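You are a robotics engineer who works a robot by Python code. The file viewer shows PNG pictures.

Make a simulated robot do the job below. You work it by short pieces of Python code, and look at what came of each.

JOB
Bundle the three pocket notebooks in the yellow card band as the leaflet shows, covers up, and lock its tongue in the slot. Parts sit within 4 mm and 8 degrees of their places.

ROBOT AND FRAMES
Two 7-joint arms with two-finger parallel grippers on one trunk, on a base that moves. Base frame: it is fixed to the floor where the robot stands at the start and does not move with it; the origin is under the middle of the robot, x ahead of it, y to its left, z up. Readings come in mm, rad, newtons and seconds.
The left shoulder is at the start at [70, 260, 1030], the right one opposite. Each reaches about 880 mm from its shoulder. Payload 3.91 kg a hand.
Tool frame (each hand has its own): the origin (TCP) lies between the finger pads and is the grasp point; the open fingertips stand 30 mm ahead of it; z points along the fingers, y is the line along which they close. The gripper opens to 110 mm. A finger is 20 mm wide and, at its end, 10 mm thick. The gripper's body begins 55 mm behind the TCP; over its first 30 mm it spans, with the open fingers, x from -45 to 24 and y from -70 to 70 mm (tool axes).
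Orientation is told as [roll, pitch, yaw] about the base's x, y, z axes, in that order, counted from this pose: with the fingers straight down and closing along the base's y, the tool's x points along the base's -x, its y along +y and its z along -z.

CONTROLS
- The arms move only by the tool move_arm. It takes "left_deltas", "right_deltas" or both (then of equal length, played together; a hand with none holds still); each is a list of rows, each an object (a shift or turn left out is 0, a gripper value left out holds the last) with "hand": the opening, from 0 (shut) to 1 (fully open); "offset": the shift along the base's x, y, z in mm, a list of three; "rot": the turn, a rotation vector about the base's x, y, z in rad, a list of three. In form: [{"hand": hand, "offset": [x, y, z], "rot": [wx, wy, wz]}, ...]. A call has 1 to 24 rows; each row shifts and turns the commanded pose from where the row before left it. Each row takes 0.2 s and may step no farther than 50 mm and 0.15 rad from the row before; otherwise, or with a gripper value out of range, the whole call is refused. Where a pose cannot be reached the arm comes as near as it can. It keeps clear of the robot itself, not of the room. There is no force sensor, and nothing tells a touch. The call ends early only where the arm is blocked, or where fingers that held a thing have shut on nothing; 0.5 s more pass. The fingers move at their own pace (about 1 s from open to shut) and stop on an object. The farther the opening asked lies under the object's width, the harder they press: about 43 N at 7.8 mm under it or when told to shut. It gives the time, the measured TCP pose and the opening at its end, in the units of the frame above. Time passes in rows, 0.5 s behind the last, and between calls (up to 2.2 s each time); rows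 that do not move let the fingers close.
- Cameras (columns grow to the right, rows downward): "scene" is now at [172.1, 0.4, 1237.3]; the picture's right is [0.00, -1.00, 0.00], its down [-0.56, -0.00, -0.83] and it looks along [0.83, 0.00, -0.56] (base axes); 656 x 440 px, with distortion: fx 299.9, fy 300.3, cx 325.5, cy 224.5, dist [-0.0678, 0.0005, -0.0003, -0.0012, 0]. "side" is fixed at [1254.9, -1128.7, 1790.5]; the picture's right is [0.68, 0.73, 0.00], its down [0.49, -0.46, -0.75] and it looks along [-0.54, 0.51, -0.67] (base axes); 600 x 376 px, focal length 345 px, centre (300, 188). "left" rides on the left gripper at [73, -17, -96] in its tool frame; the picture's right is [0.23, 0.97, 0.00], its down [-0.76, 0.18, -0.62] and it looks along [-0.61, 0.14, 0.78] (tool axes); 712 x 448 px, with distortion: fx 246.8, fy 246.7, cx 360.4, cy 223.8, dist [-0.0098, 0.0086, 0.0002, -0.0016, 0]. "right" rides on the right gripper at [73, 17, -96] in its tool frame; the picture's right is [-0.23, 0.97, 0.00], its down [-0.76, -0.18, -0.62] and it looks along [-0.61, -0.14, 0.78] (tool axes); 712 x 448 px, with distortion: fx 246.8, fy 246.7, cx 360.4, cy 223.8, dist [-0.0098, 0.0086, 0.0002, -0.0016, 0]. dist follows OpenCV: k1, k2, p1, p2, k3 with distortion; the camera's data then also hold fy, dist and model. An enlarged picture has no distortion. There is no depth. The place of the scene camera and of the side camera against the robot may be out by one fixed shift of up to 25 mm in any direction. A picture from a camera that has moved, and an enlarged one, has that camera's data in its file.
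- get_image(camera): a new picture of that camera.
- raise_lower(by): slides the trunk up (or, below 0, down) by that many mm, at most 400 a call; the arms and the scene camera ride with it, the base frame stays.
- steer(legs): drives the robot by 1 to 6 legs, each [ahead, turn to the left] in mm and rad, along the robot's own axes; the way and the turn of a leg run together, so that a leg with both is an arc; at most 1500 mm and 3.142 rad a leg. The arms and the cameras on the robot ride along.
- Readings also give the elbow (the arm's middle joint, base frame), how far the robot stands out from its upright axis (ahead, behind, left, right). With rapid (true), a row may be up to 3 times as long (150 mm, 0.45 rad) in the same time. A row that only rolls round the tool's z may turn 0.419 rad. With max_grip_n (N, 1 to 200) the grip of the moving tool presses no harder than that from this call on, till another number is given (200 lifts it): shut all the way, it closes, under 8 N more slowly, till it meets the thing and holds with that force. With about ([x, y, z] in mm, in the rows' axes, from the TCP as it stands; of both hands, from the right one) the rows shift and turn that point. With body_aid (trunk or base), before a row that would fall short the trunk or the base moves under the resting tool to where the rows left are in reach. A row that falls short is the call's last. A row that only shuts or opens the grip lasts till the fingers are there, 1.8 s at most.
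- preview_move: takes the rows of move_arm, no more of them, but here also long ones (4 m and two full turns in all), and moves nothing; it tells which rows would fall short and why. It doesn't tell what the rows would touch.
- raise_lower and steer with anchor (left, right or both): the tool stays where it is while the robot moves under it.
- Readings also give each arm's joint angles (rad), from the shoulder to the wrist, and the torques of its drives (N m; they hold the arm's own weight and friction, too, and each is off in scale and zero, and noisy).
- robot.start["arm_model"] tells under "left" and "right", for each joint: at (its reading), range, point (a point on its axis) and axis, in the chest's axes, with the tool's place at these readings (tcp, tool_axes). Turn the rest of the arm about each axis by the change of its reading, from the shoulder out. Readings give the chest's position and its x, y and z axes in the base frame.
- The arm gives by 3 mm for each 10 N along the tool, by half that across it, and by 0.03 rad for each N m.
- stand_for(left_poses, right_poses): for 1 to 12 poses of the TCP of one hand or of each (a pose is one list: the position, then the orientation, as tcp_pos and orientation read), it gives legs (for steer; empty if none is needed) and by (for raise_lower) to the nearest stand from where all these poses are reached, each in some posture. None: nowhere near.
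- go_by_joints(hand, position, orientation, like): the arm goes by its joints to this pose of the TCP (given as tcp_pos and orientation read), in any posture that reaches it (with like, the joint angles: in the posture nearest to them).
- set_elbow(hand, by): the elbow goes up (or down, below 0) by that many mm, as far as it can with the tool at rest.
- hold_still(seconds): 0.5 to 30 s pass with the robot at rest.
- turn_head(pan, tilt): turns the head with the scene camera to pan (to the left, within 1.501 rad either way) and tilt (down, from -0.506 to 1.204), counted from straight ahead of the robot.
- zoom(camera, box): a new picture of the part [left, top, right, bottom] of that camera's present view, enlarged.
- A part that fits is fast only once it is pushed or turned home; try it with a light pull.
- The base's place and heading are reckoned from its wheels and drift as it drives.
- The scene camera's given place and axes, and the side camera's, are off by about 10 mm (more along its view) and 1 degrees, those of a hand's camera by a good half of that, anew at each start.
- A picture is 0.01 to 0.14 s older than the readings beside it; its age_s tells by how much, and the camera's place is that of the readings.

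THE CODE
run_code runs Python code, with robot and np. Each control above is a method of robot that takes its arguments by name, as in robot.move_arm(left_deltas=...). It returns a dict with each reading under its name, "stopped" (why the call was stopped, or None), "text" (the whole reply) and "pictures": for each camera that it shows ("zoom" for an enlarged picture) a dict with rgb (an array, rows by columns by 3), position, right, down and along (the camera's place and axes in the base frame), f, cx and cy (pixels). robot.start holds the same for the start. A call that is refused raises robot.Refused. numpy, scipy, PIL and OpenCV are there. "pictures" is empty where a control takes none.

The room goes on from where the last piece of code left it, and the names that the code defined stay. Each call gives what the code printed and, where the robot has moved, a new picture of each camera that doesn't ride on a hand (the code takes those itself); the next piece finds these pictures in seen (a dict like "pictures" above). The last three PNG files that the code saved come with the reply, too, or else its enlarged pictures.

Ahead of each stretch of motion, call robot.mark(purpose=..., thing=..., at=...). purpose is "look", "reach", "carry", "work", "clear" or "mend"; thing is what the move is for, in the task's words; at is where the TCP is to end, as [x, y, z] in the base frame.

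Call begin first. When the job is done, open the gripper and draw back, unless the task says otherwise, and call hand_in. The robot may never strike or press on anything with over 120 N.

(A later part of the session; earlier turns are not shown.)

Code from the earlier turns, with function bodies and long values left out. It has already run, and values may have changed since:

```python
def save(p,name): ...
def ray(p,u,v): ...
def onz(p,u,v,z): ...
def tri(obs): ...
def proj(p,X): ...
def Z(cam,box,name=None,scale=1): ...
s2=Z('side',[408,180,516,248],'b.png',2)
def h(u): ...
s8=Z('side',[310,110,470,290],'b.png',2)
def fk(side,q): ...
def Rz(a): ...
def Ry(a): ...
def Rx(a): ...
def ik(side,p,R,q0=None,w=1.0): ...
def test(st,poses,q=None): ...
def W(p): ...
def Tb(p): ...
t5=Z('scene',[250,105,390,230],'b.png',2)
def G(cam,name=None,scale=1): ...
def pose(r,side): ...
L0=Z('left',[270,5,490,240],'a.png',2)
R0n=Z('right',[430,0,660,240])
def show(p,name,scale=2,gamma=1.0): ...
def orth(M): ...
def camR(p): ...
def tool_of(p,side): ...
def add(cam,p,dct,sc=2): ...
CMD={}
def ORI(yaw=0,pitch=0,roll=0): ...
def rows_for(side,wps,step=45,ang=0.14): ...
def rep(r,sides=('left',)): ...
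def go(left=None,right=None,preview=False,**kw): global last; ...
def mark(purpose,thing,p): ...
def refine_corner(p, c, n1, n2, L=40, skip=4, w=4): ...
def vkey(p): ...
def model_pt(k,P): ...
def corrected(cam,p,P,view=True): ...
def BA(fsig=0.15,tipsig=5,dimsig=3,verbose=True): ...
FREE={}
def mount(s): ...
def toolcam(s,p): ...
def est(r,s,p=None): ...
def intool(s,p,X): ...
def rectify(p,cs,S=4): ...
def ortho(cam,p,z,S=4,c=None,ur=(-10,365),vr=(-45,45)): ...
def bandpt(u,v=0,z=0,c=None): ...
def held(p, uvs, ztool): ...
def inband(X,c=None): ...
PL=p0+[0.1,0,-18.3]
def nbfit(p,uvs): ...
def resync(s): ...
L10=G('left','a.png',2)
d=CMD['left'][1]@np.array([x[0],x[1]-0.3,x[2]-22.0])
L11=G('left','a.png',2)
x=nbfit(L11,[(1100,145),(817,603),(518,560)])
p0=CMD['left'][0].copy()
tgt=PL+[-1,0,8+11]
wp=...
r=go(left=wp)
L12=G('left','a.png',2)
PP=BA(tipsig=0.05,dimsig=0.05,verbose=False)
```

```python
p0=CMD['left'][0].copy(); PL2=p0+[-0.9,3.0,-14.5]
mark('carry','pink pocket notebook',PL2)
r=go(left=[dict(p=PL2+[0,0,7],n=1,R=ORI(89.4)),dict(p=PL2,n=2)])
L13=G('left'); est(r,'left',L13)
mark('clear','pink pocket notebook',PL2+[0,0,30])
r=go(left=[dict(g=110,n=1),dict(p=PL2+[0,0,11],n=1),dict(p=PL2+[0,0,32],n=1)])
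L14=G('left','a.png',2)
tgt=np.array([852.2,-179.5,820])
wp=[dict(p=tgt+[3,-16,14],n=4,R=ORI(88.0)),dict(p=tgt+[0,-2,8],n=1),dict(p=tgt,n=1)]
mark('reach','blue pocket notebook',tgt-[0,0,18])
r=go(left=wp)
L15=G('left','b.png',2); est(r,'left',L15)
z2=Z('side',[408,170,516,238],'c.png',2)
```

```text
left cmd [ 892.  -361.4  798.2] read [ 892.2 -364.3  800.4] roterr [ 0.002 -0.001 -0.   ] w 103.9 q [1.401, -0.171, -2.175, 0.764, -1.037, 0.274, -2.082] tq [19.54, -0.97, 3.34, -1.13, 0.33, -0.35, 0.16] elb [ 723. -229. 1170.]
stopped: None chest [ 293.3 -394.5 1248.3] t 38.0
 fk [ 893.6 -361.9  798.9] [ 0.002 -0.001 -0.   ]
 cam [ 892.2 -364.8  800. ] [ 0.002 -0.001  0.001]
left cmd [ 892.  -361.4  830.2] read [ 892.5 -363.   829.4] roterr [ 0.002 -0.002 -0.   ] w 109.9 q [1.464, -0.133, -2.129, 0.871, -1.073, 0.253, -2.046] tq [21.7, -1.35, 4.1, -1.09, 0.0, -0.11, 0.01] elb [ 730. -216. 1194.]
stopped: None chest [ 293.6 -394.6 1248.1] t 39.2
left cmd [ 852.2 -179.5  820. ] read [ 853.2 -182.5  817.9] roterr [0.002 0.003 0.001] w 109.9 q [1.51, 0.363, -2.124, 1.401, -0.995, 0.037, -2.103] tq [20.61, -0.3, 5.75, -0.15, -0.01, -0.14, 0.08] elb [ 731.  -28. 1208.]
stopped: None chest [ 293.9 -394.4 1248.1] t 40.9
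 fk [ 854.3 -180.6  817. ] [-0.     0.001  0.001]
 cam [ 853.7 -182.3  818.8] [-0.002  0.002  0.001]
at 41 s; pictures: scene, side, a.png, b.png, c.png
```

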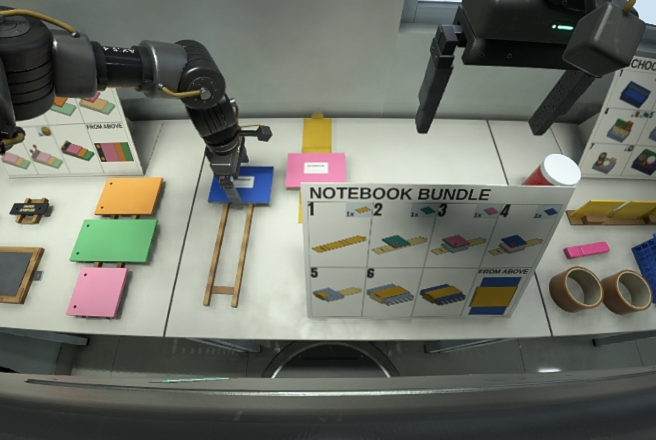

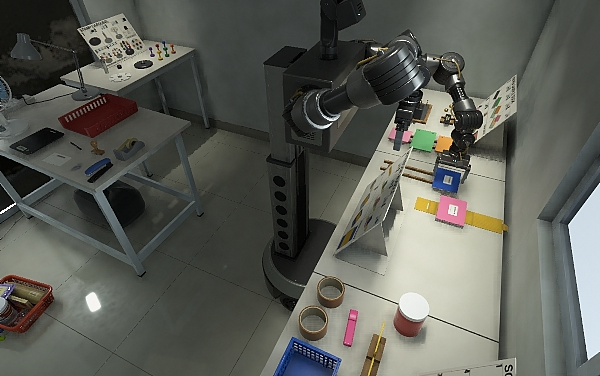

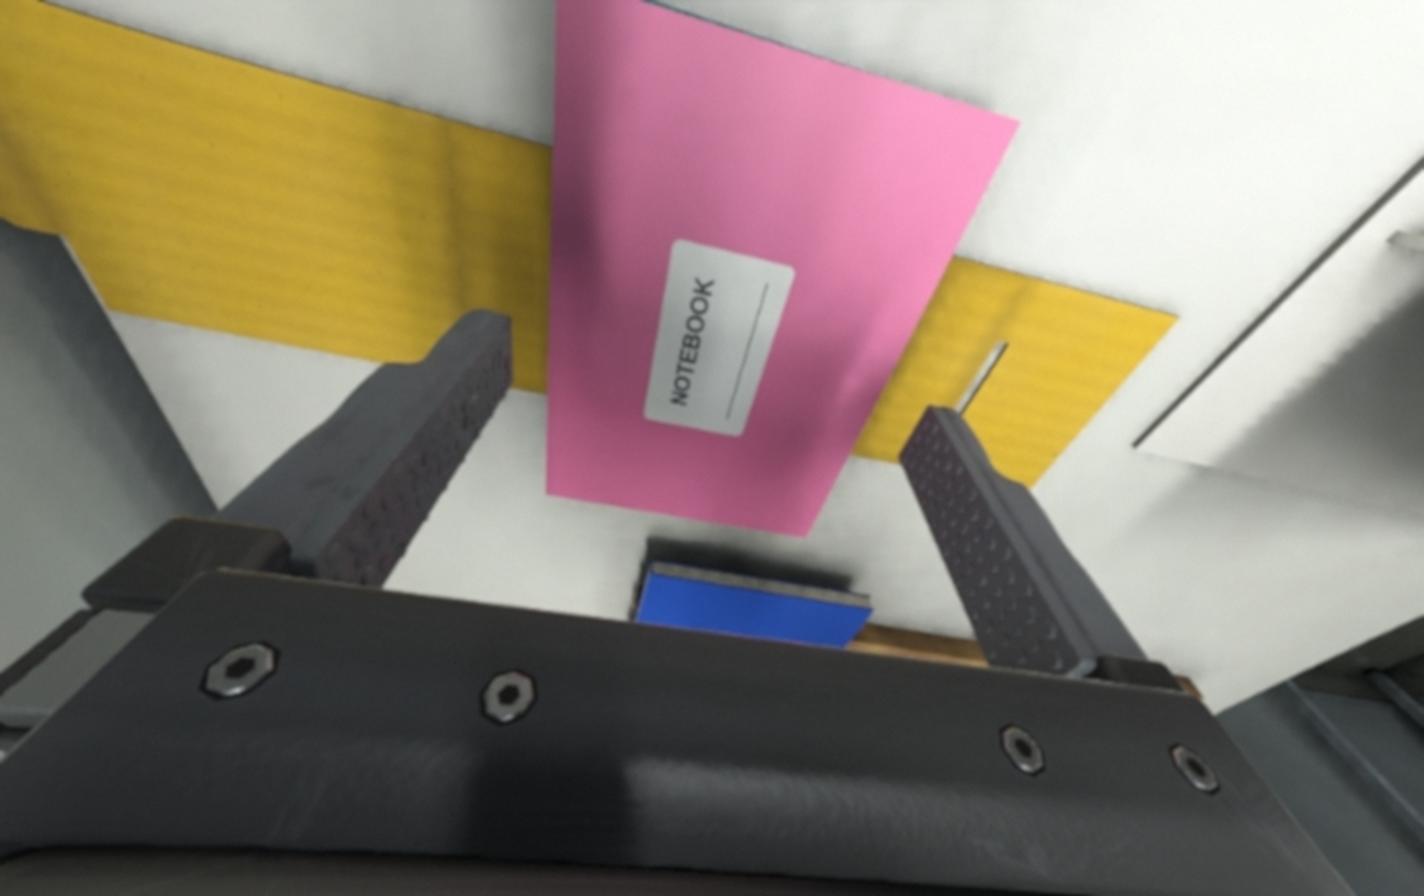

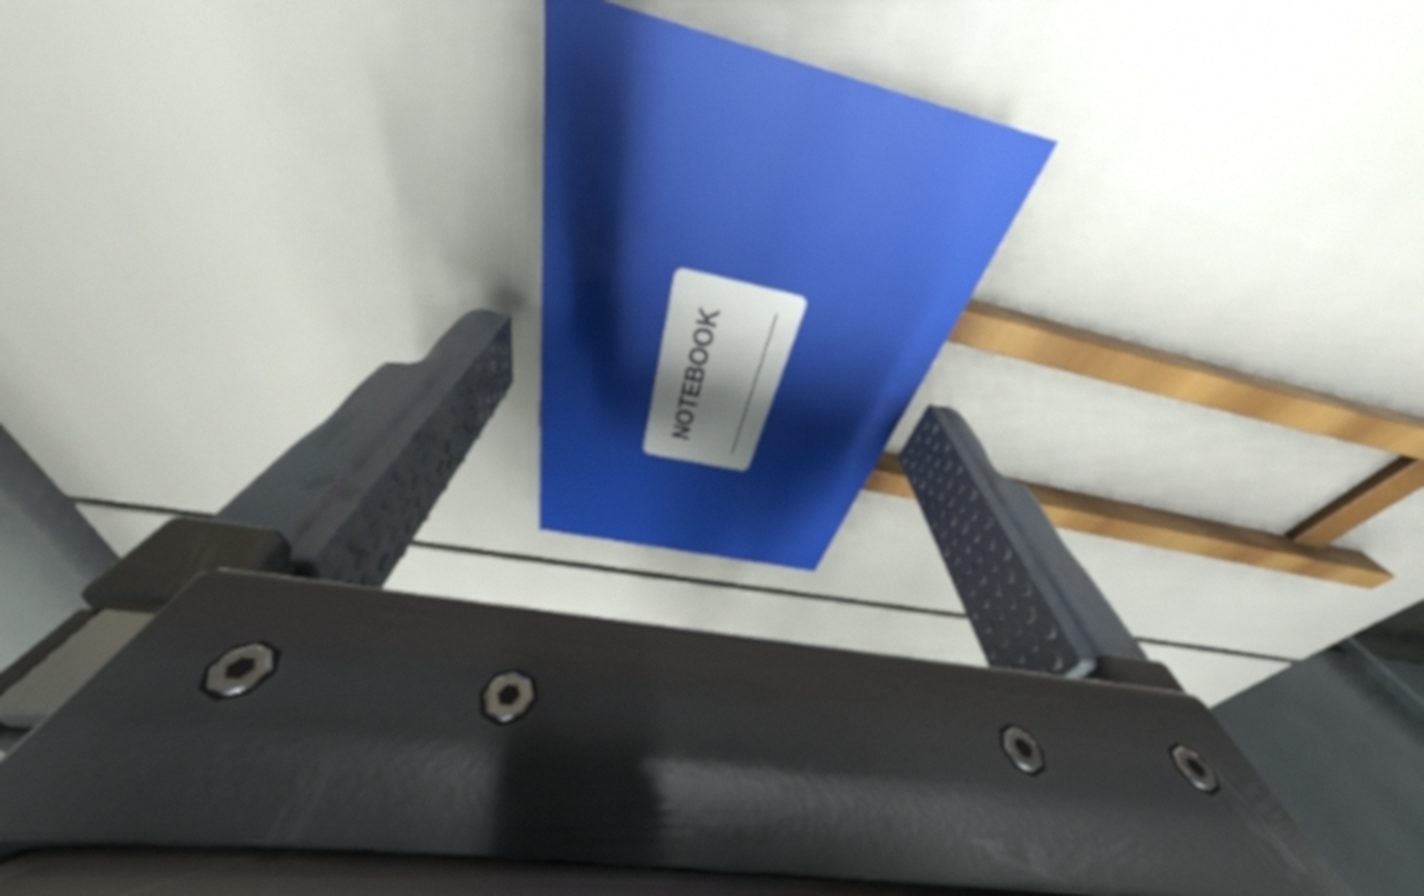

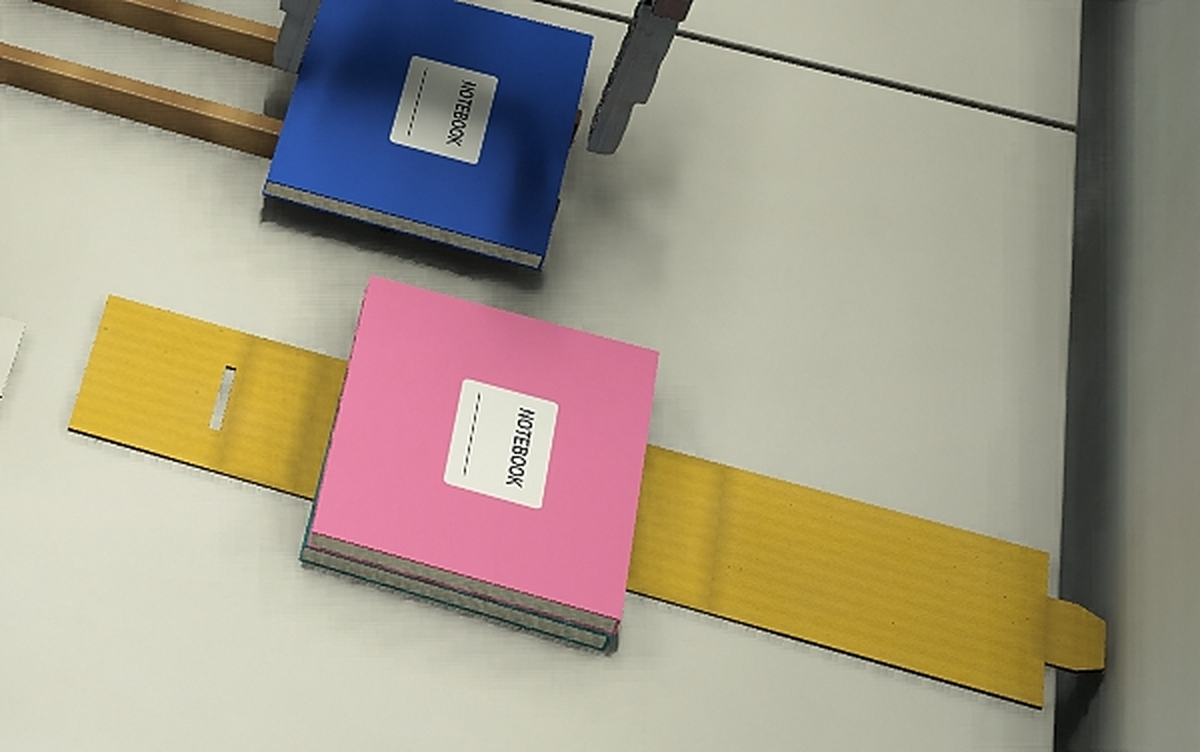

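```python
add('left',L14,{'cNR':(1180,317),'cFL':(108,310),'bNR':(873,608),'bFR':(649,573)})
PP=BA(tipsig=0.05,dimsig=0.05,verbose=False)
uv=[(1021,122),(806,537),(546,493)]; x=nbfit(L14,uv); Y=held(L14,uv,x[2])
x=nbfit(L15,[(1058,142),(816,571),(540,528)])
p0=CMD['left'][0].copy(); d=CMD['left'][1]@np.array([x[0],x[1]-0.3,x[2]-22.0]); print(d)
assert abs(d[0])<5 and abs(d[1])<7
tgt=p0+d
mark('reach','blue pocket notebook',tgt)
r=go(left=[dict(p=p0+[d[0],d[1],-3],n=1),dict(p=tgt,n=3),dict(g=92,n=1)],max_grip_n=30)
L16=G('left','a.png',2)
```

```text
nb in tool [ 0.08  0.4  53.35  0.3 ] res [ 0.   0.   0.  -0.2 -0.1  0.1]
in tool [array([73.8, 53.3, 53.4]), array([-74.4,  52.6,  53.4]), array([-73.5, -52.4,  53.4])] dims 148.2 105.0
in band [array([ 89.7, -73.7,  14.9]), array([89.5, 74.5, 15. ]), array([194.5,  74.2,  15.1])] centre [142.1    0.22  14.98]
nb in tool [-1.93  2.41 37.87  0.07] res [ 0.1 -0.  -0.4 -0.2  0.2  0.2]
[ -2.046   2.006 -15.871]
left cmd [ 850.2 -177.5  804.1] read [ 850.5 -179.5  802.2] roterr [0.002 0.003 0.001] w 104.4 q [1.482, 0.361, -2.133, 1.382, -0.974, 0.023, -2.115] tq [20.43, 0.5, 5.08, 0.28, 0.06, -0.14, 0.07] elb [ 725.  -27. 1199.]
stopped: None chest [ 292.3 -395.1 1248.7] t 42.6
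at 43 s; pictures: scene, side, a.png
```

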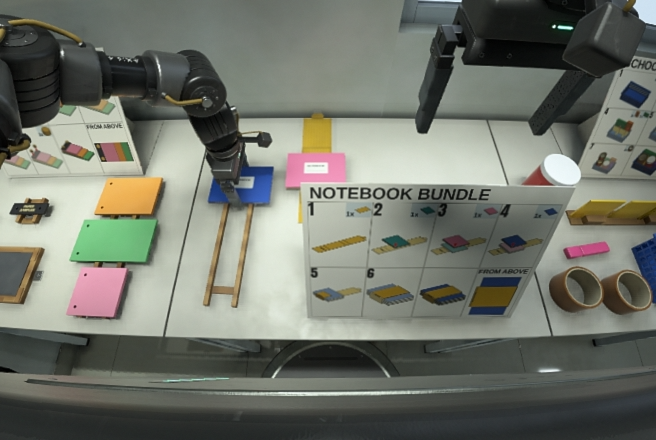

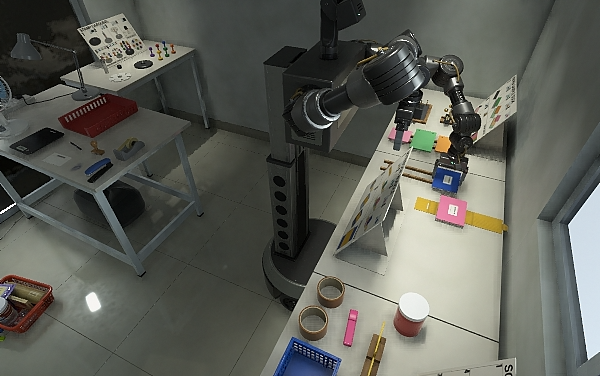

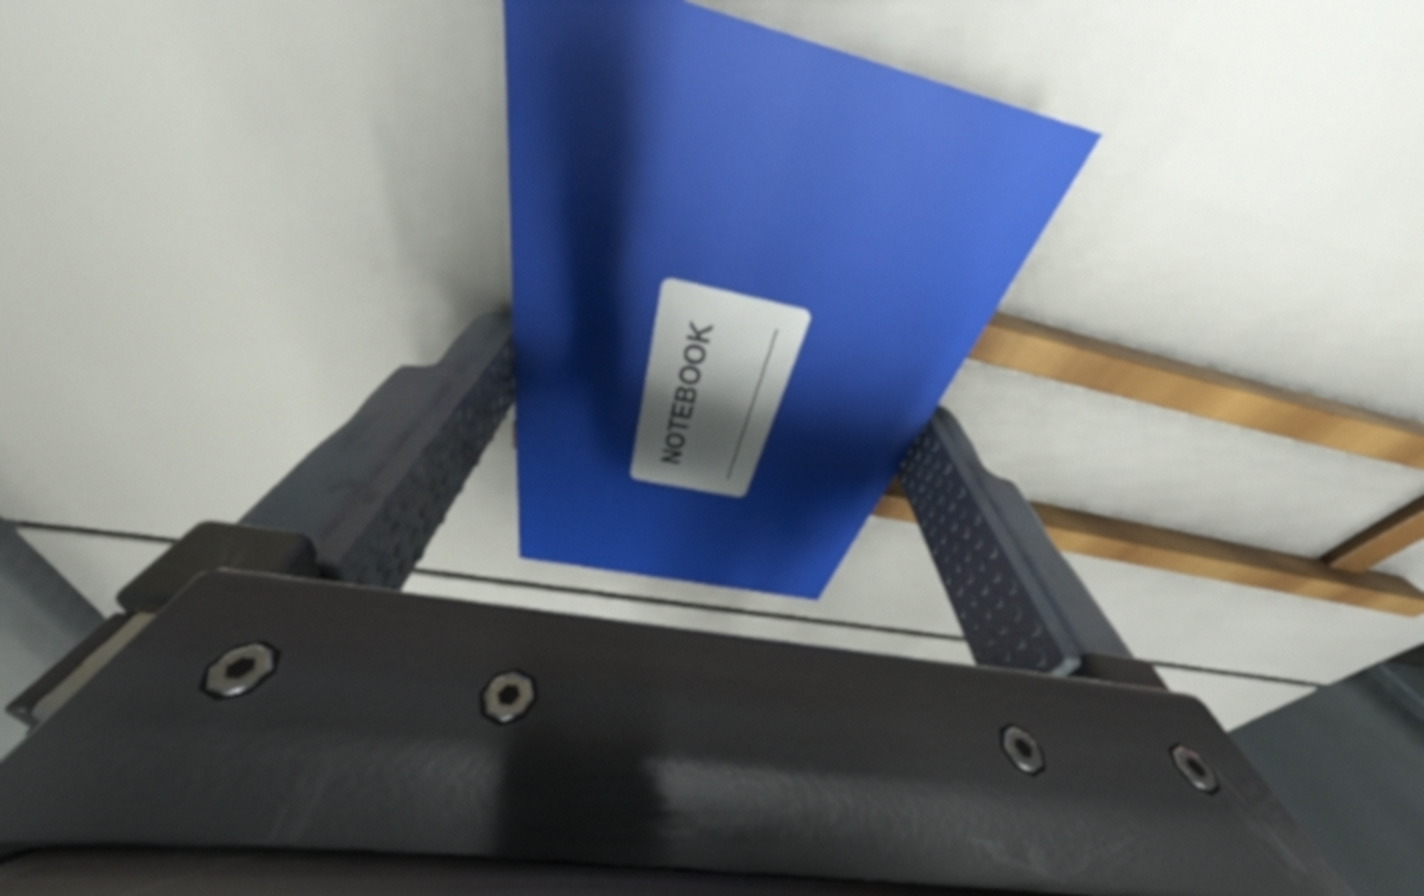

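```python
x=nbfit(L16,[(1103,134),(819,600),(520,556)])
p0=CMD['left'][0].copy(); tgt=PL2+[-0.5,1.0,8+11]
mark('carry','blue pocket notebook',PL2+[0,1,8])
wp=[dict(p=p0+[0,0,4],n=1),dict(p=p0+[0,0,13],n=1),dict(p=p0+[1,-5,23],n=1),dict(p=p0+[5,-22,29],n=1),dict(p=tgt+[-5,22,15],n=5,R=ORI(89.2)),dict(p=tgt+[-1,4,9],n=1),dict(p=tgt,n=1)]
r=go(left=wp)
if r['stopped']: resync('left')
L17=G('left','a.png',2); est(r,'left',L17)
z2=Z('side',[408,170,516,238],'c.png',2)
```

```text
nb in tool [ 0.77  0.34 22.56  0.16] res [ 0.1 -0.  -0.4 -0.1  0.2  0.2]
left cmd [ 891.5 -360.4  817.2] read [ 891.9 -362.2  814.9] roterr [ 0.002 -0.001 -0.004] w 104.4 q [1.433, -0.145, -2.133, 0.824, -1.07, 0.248, -2.077] tq [22.68, -1.13, 4.08, -1.1, 0.14, -0.22, 0.14] elb [ 729. -218. 1183.]
stopped: None chest [ 292.5 -395.  1248.8] t 45.3
 fk [ 892.1 -361.2  815.5] [ 0.003 -0.    -0.001]
 cam [ 892.8 -362.   816.1] [ 0.001  0.002 -0.002]
at 45 s; pictures: scene, side, a.png, c.png
```

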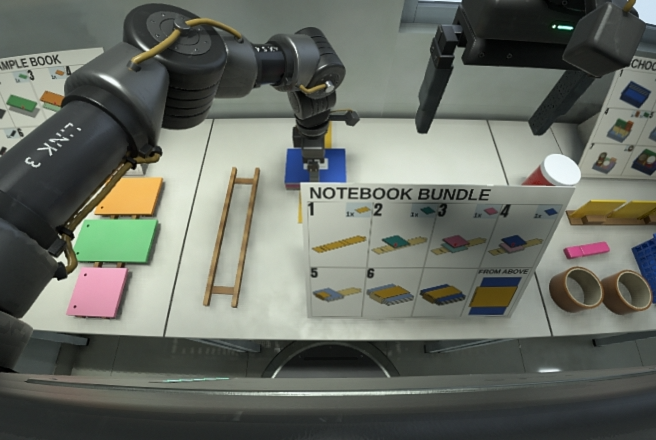

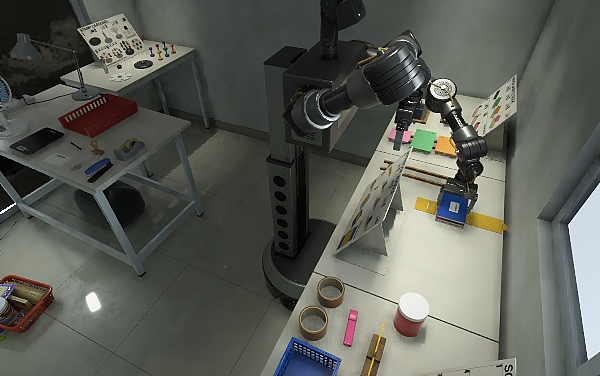

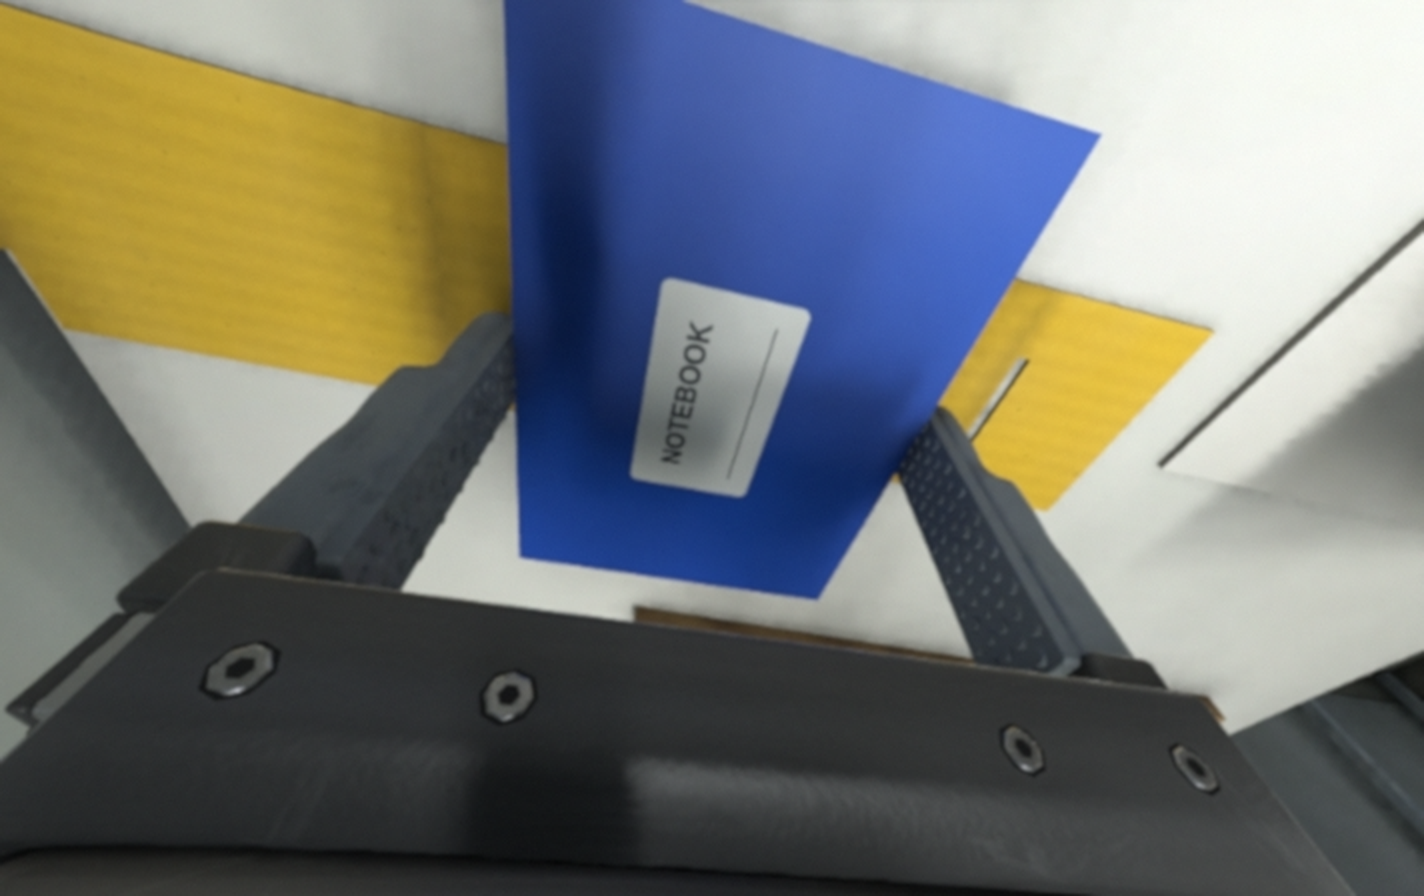

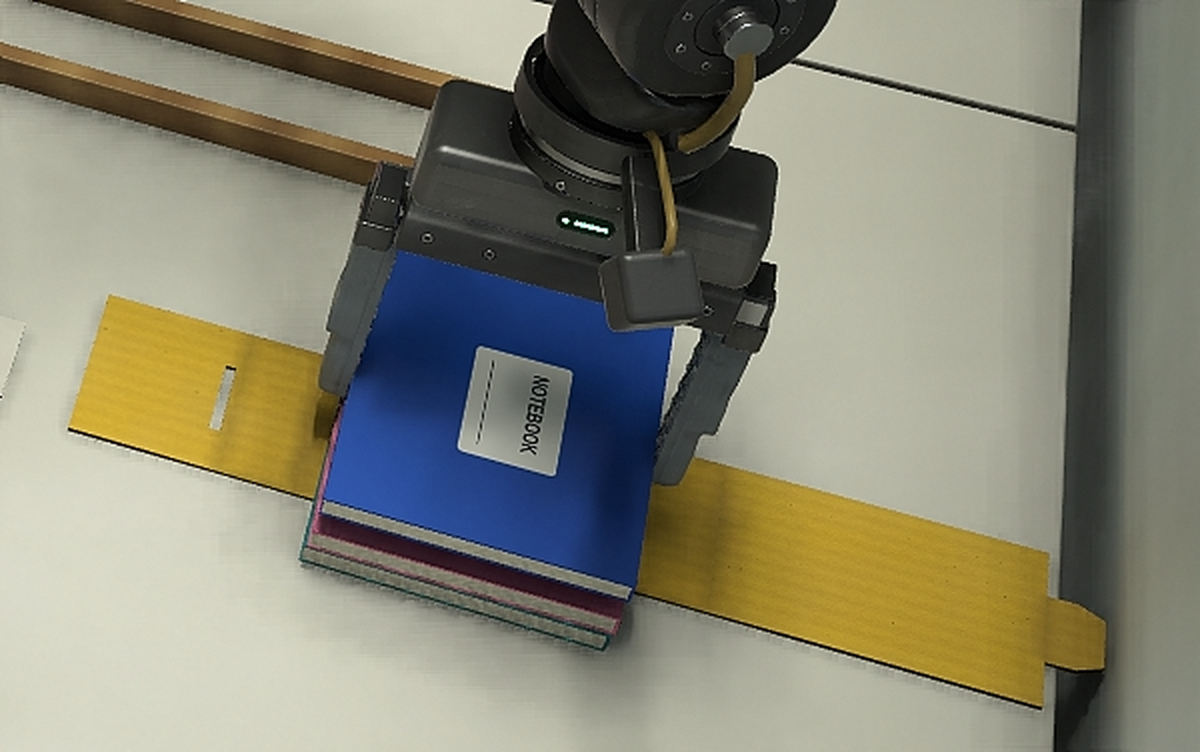

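```python
add('left',L17,{'cNR':(1215,330),'cNL':(1048,511),'cFL':(65,328)})
PP=BA(tipsig=0.05,dimsig=0.05,verbose=False)
Y=held(L17,[(1103,134),(819,600),(520,556)],22.56); c=(Y[0]+Y[2])/2
d=np.array([142.9-c[0],-c[1],23.6-c[2]]); print(d); assert abs(d[0])<3 and abs(d[1])<4 and -13<d[2]<-5
p0=CMD['left'][0].copy(); PL3=p0+d
mark('carry','blue pocket notebook',PL3)
r=go(left=[dict(p=PL3+[0,0,4],n=1),dict(p=PL3,n=2)])
L18=G('left'); est(r,'left',L18)
mark('clear','blue pocket notebook',PL3+[0,0,40])
r=go(left=[dict(g=110,n=1),dict(p=PL3+[0,0,11],n=1),dict(p=PL3+[0,0,40],n=1)])
L19=G('left','a.png',2)
z2=Z('side',[408,170,516,238],'c.png',2)
```

```text
in tool [array([74.6, 53.1, 22.6]), array([-73.4,  53. ,  22.6]), array([-72.9, -52.5,  22.6])] dims 148.0 105.5
in band [array([ 89.8, -73.5,  32.6]), array([89.7, 74.5, 32.6]), array([195.2,  74.1,  32.5])] centre [142.48   0.29  32.56]
[ 0.425 -0.289 -8.959]
left cmd [ 891.9 -360.7  808.2] read [ 892.4 -361.1  807.6] roterr [ 0.002 -0.003 -0.004] w 104.4 q [1.417, -0.154, -2.143, 0.799, -1.058, 0.253, -2.084] tq [21.61, -1.94, 3.48, -1.13, 0.08, -0.18, 0.03] elb [ 724. -224. 1177.]
stopped: None chest [ 292.4 -395.1 1248.7] t 46.2
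 fk [ 891.8 -362.4  807.9] [ 0.    -0.    -0.001]
 cam [ 893.3 -361.9  806.7] [ 0.002 -0.001 -0.004]
left cmd [ 891.9 -360.7  848.2] read [ 892.3 -363.3  847.8] roterr [ 0.001 -0.003 -0.004] w 110.2 q [1.496, -0.115, -2.093, 0.913, -1.108, 0.243, -2.044] tq [22.12, -1.52, 3.92, -1.45, 0.04, -0.09, -0.01] elb [ 736. -208. 1207.]
stopped: None chest [ 291.9 -395.1 1248.7] t 47.5
at 48 s; pictures: scene, side, a.png, c.png
```

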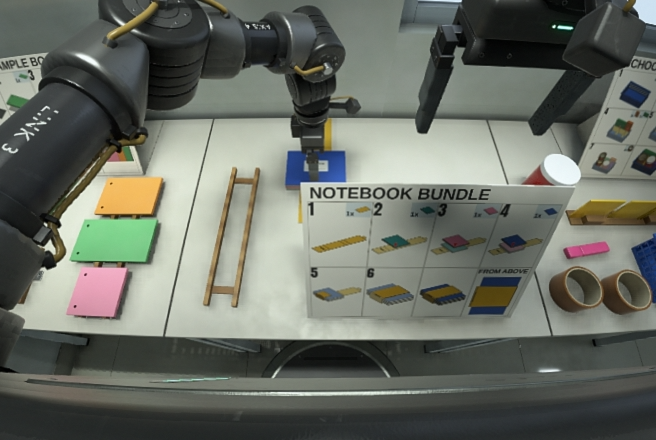

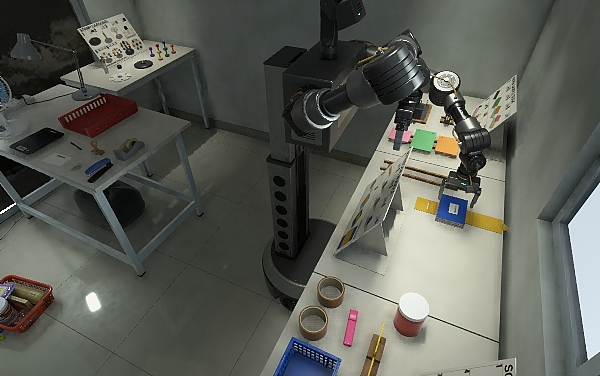

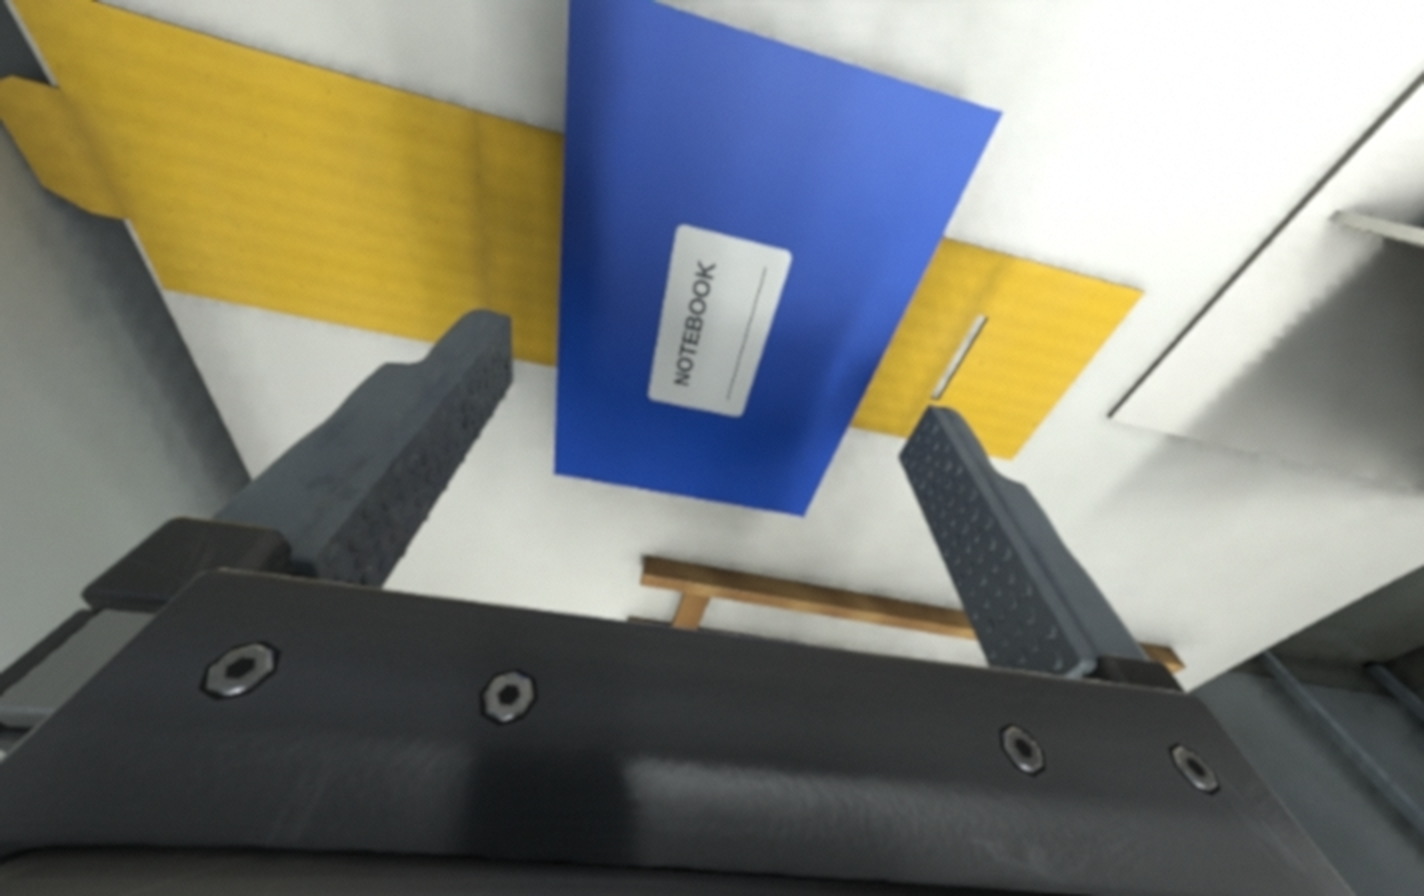

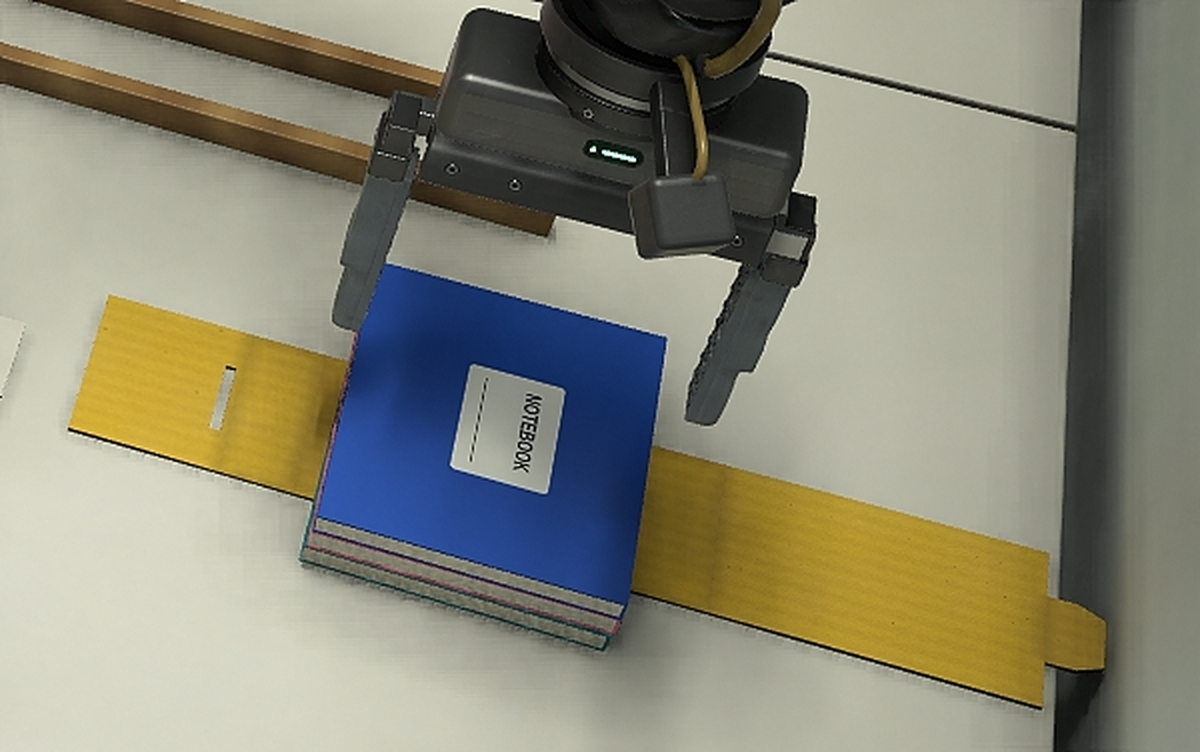

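```python
add('left',L19,{'cNR':(1146,293),'cNL':(1013,460),'cFL':(165,289)})
add('side',s2,{'cNL':(108,185),'cNR':(68,317),'cFL':(1047,442),'cFR':(1042,595),'bFR':(545,146),'bNR':(266,69),'tFR':(233,55)})
add('side',s8,{'bFL':(897,264),'bNL':(798,240),'tFL':(784,233),'tNL':(691,211),'pNL':(591,184),'pNR':(552,254),'tNR':(664,288),'LTL':(695,153)})
add('left',L0,{'LTL':(366,417)}); add('right',R0n,{'LTL':(831,359)}); add('scene',t5,{'LTL':(520,558)})
FREE['LTL']=[680,-355,1025]
PP=BA(tipsig=0.05,dimsig=0.05,verbose=False)
for k in('nz','bz','band','bd','m_left','m_side','pt_LTL'): print(k,PP[k])
uv=[(1003,112),(805,517),(554,473)]; x=nbfit(L19,uv); Y=held(L19,uv,x[2])
q=corrected('left',L19,PP)
for k,uv in{'support foot':(1335,215),'leaf base':(1110,415)}.items(): print(k,onz(q,h(uv[0]),h(uv[1]),761))
qs8=corrected('side',s8,PP)
for k,uv in{'support foot':(655,422),'s2':(590,610)}.items(): print(k,onz(qs8,h(uv[0]),h(uv[1]),761))
o,d=ray(qs8,h(565),h(471)); print('support top',o+d*(-690-o[1])/d[1])
o,d=ray(qs8,h(575),h(461)); print('leaf TR',o+d*(PP['pt_LTL'][2]-o[2])/d[2])
w1=Z('side',[400,0,600,376],'a.png',2)
w2=Z('left',[470,110,590,185],'b.png',2)
w3=G('right','c.png',2)
```

```text
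nz [779.909]
bz [760.161]
band [ 750.413 -360.978   -0.972]
bd [335.39  79.53]
m_left [-1.054 -6.127 11.986 -0.045  0.995 -3.401]
m_side [-4.528 -3.583  2.51  -1.055  5.014 22.005]
pt_LTL [ 682.434 -350.158 1024.088]
nb in tool [ 1.2   0.48 63.7   0.09] res [ 0.1  0.  -0.3 -0.3  0.1  0.3]
in tool [array([75.1, 53. , 63.7]), array([-73.2,  53.2,  63.7]), array([-72.4, -52.2,  63.7])] dims 148.3 105.4
in band [array([ 90.5, -74. ,  23.1]), array([90.1, 74.3, 23.1]), array([195.6,  73.6,  23.3])] centre [143.02  -0.19  23.16]
support foot [ 711.486 -434.618  761.   ]
leaf base [ 726.438 -352.669  761.   ]
support foot [ 710.886 -432.475  761.   ]
s2 [ 704.401 -684.294  761.   ]
support top [ 659.346 -690.     926.967]
leaf TR [ 672.079 -770.303 1024.088]
at 48 s; pictures: a.png, b.png, c.png
```

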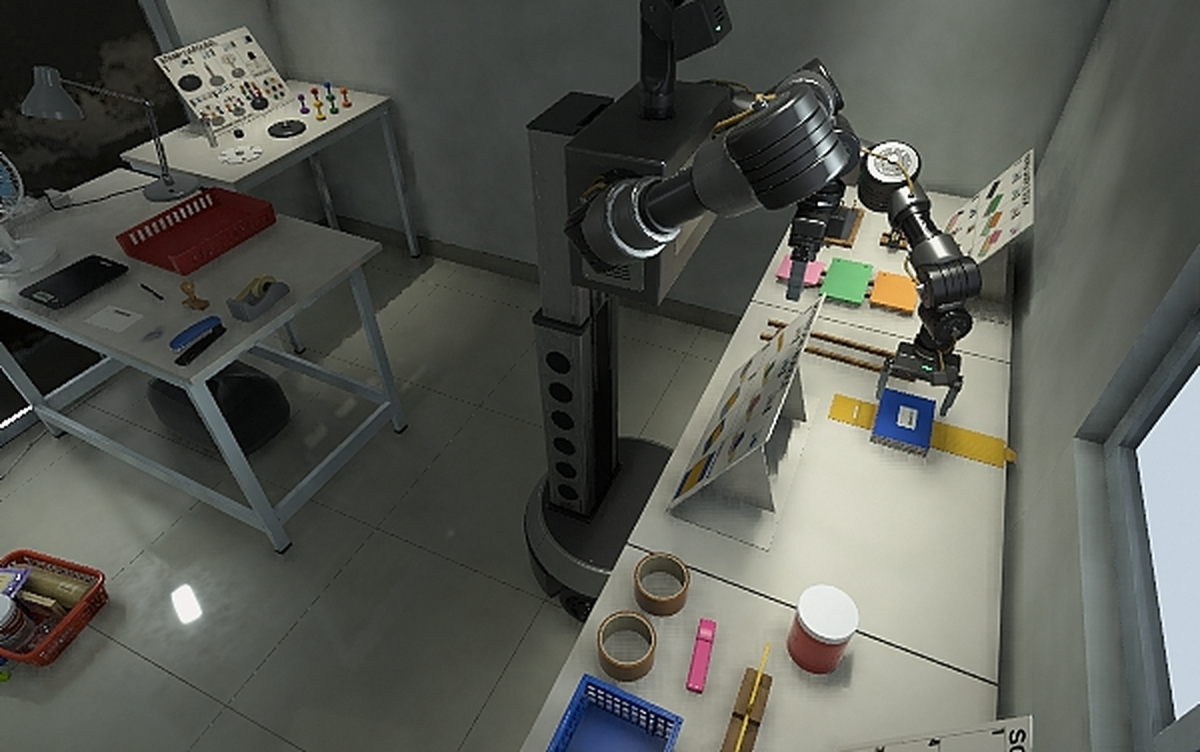

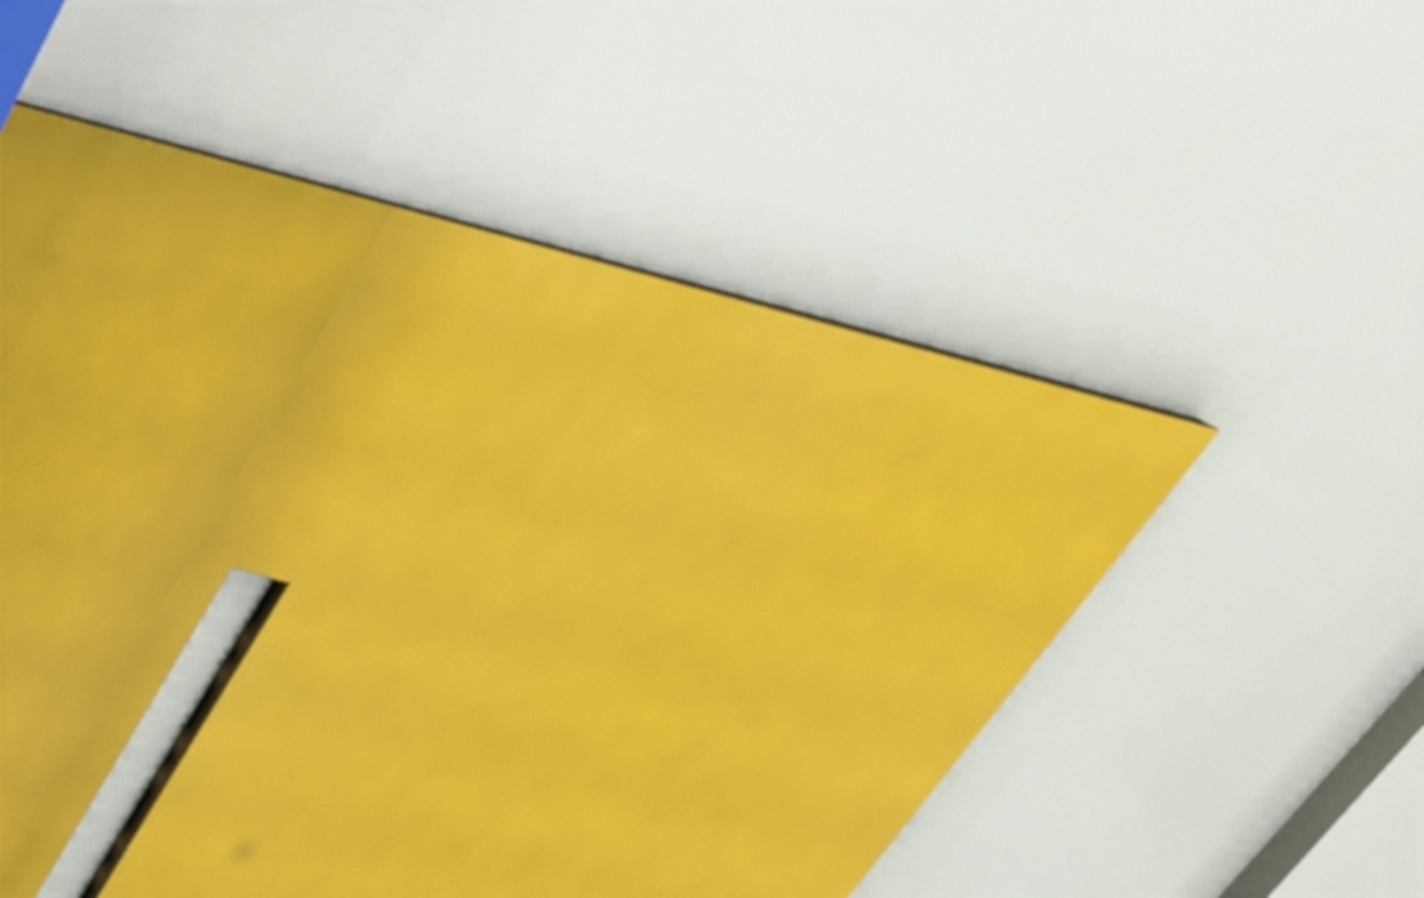

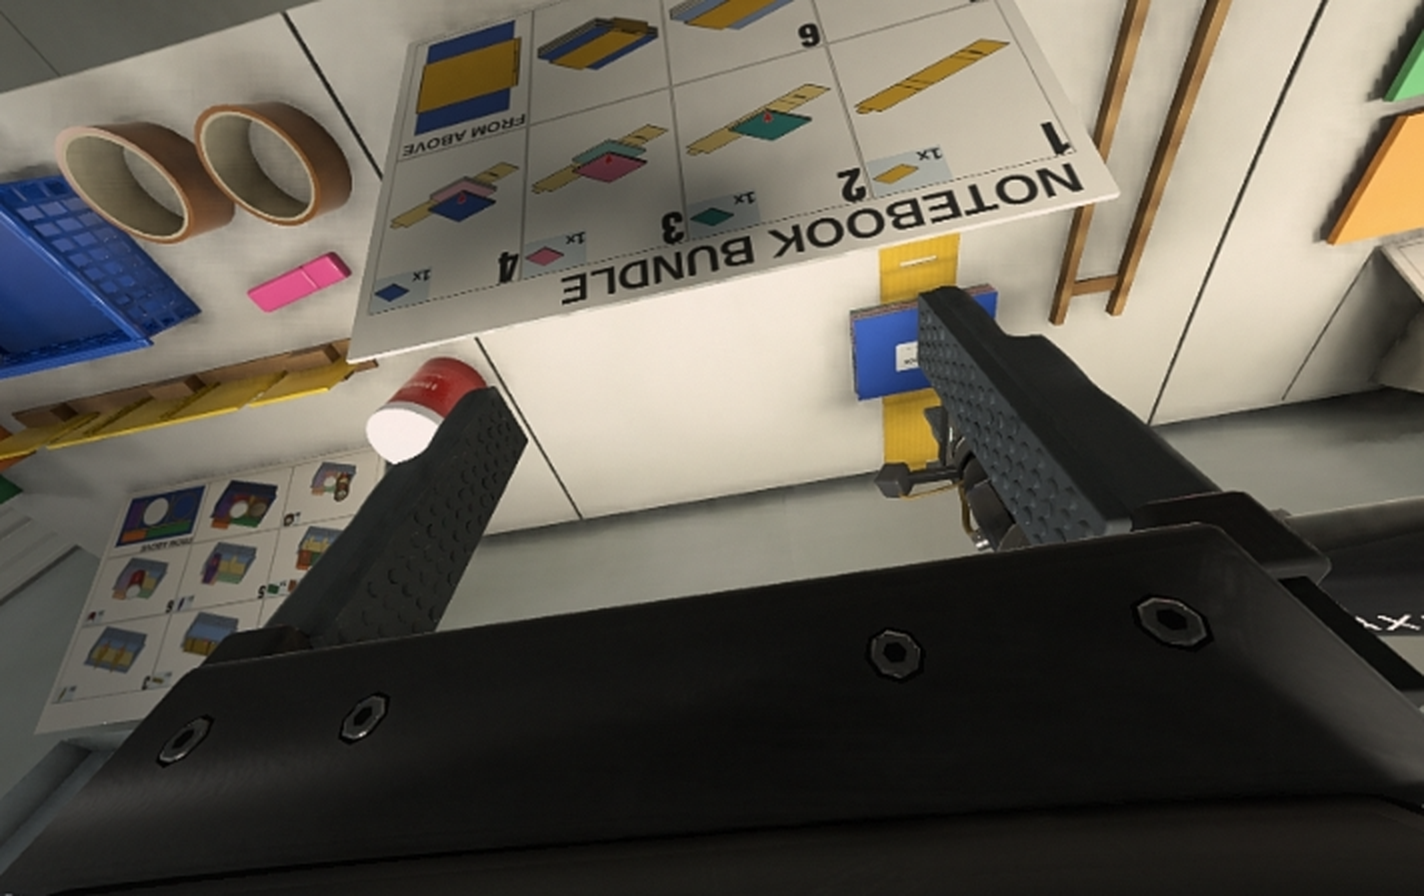

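```python
q=corrected('left',w2,PP); X=onz(q,h(1219),h(429),PP['bz'][0]); o,d=ray(q,h(1199),h(418)); print('card thickness',X-(o+d*(X[0]-o[0])/d[0]))
X=onz(q,h(289),h(583),PP['bz'][0]); o,d=ray(q,h(272),h(579)); print('card thickness',X-(o+d*(X[0]-o[0])/d[0]), inband(X), inband(onz(q,h(232),h(568),PP['bz'][0])),inband(onz(q,h(389),h(206),PP['bz'][0])))
sc=Z('scene',[360,0,470,74],'a.png',2)
sd=Z('side',[240,130,380,320],'b.png',2)
sb=Z('scene',[150,300,450,400],'c.png',2)
```

```text
card thickness [ 0.    -0.005  1.78 ]
card thickness [ 0.    -0.542  1.806] [ 48.512 -18.194   0.   ] [ 52.469 -18.25    0.   ] [ 55.706 -39.784   0.   ]
at 48 s; pictures: a.png, b.png, c.png
```

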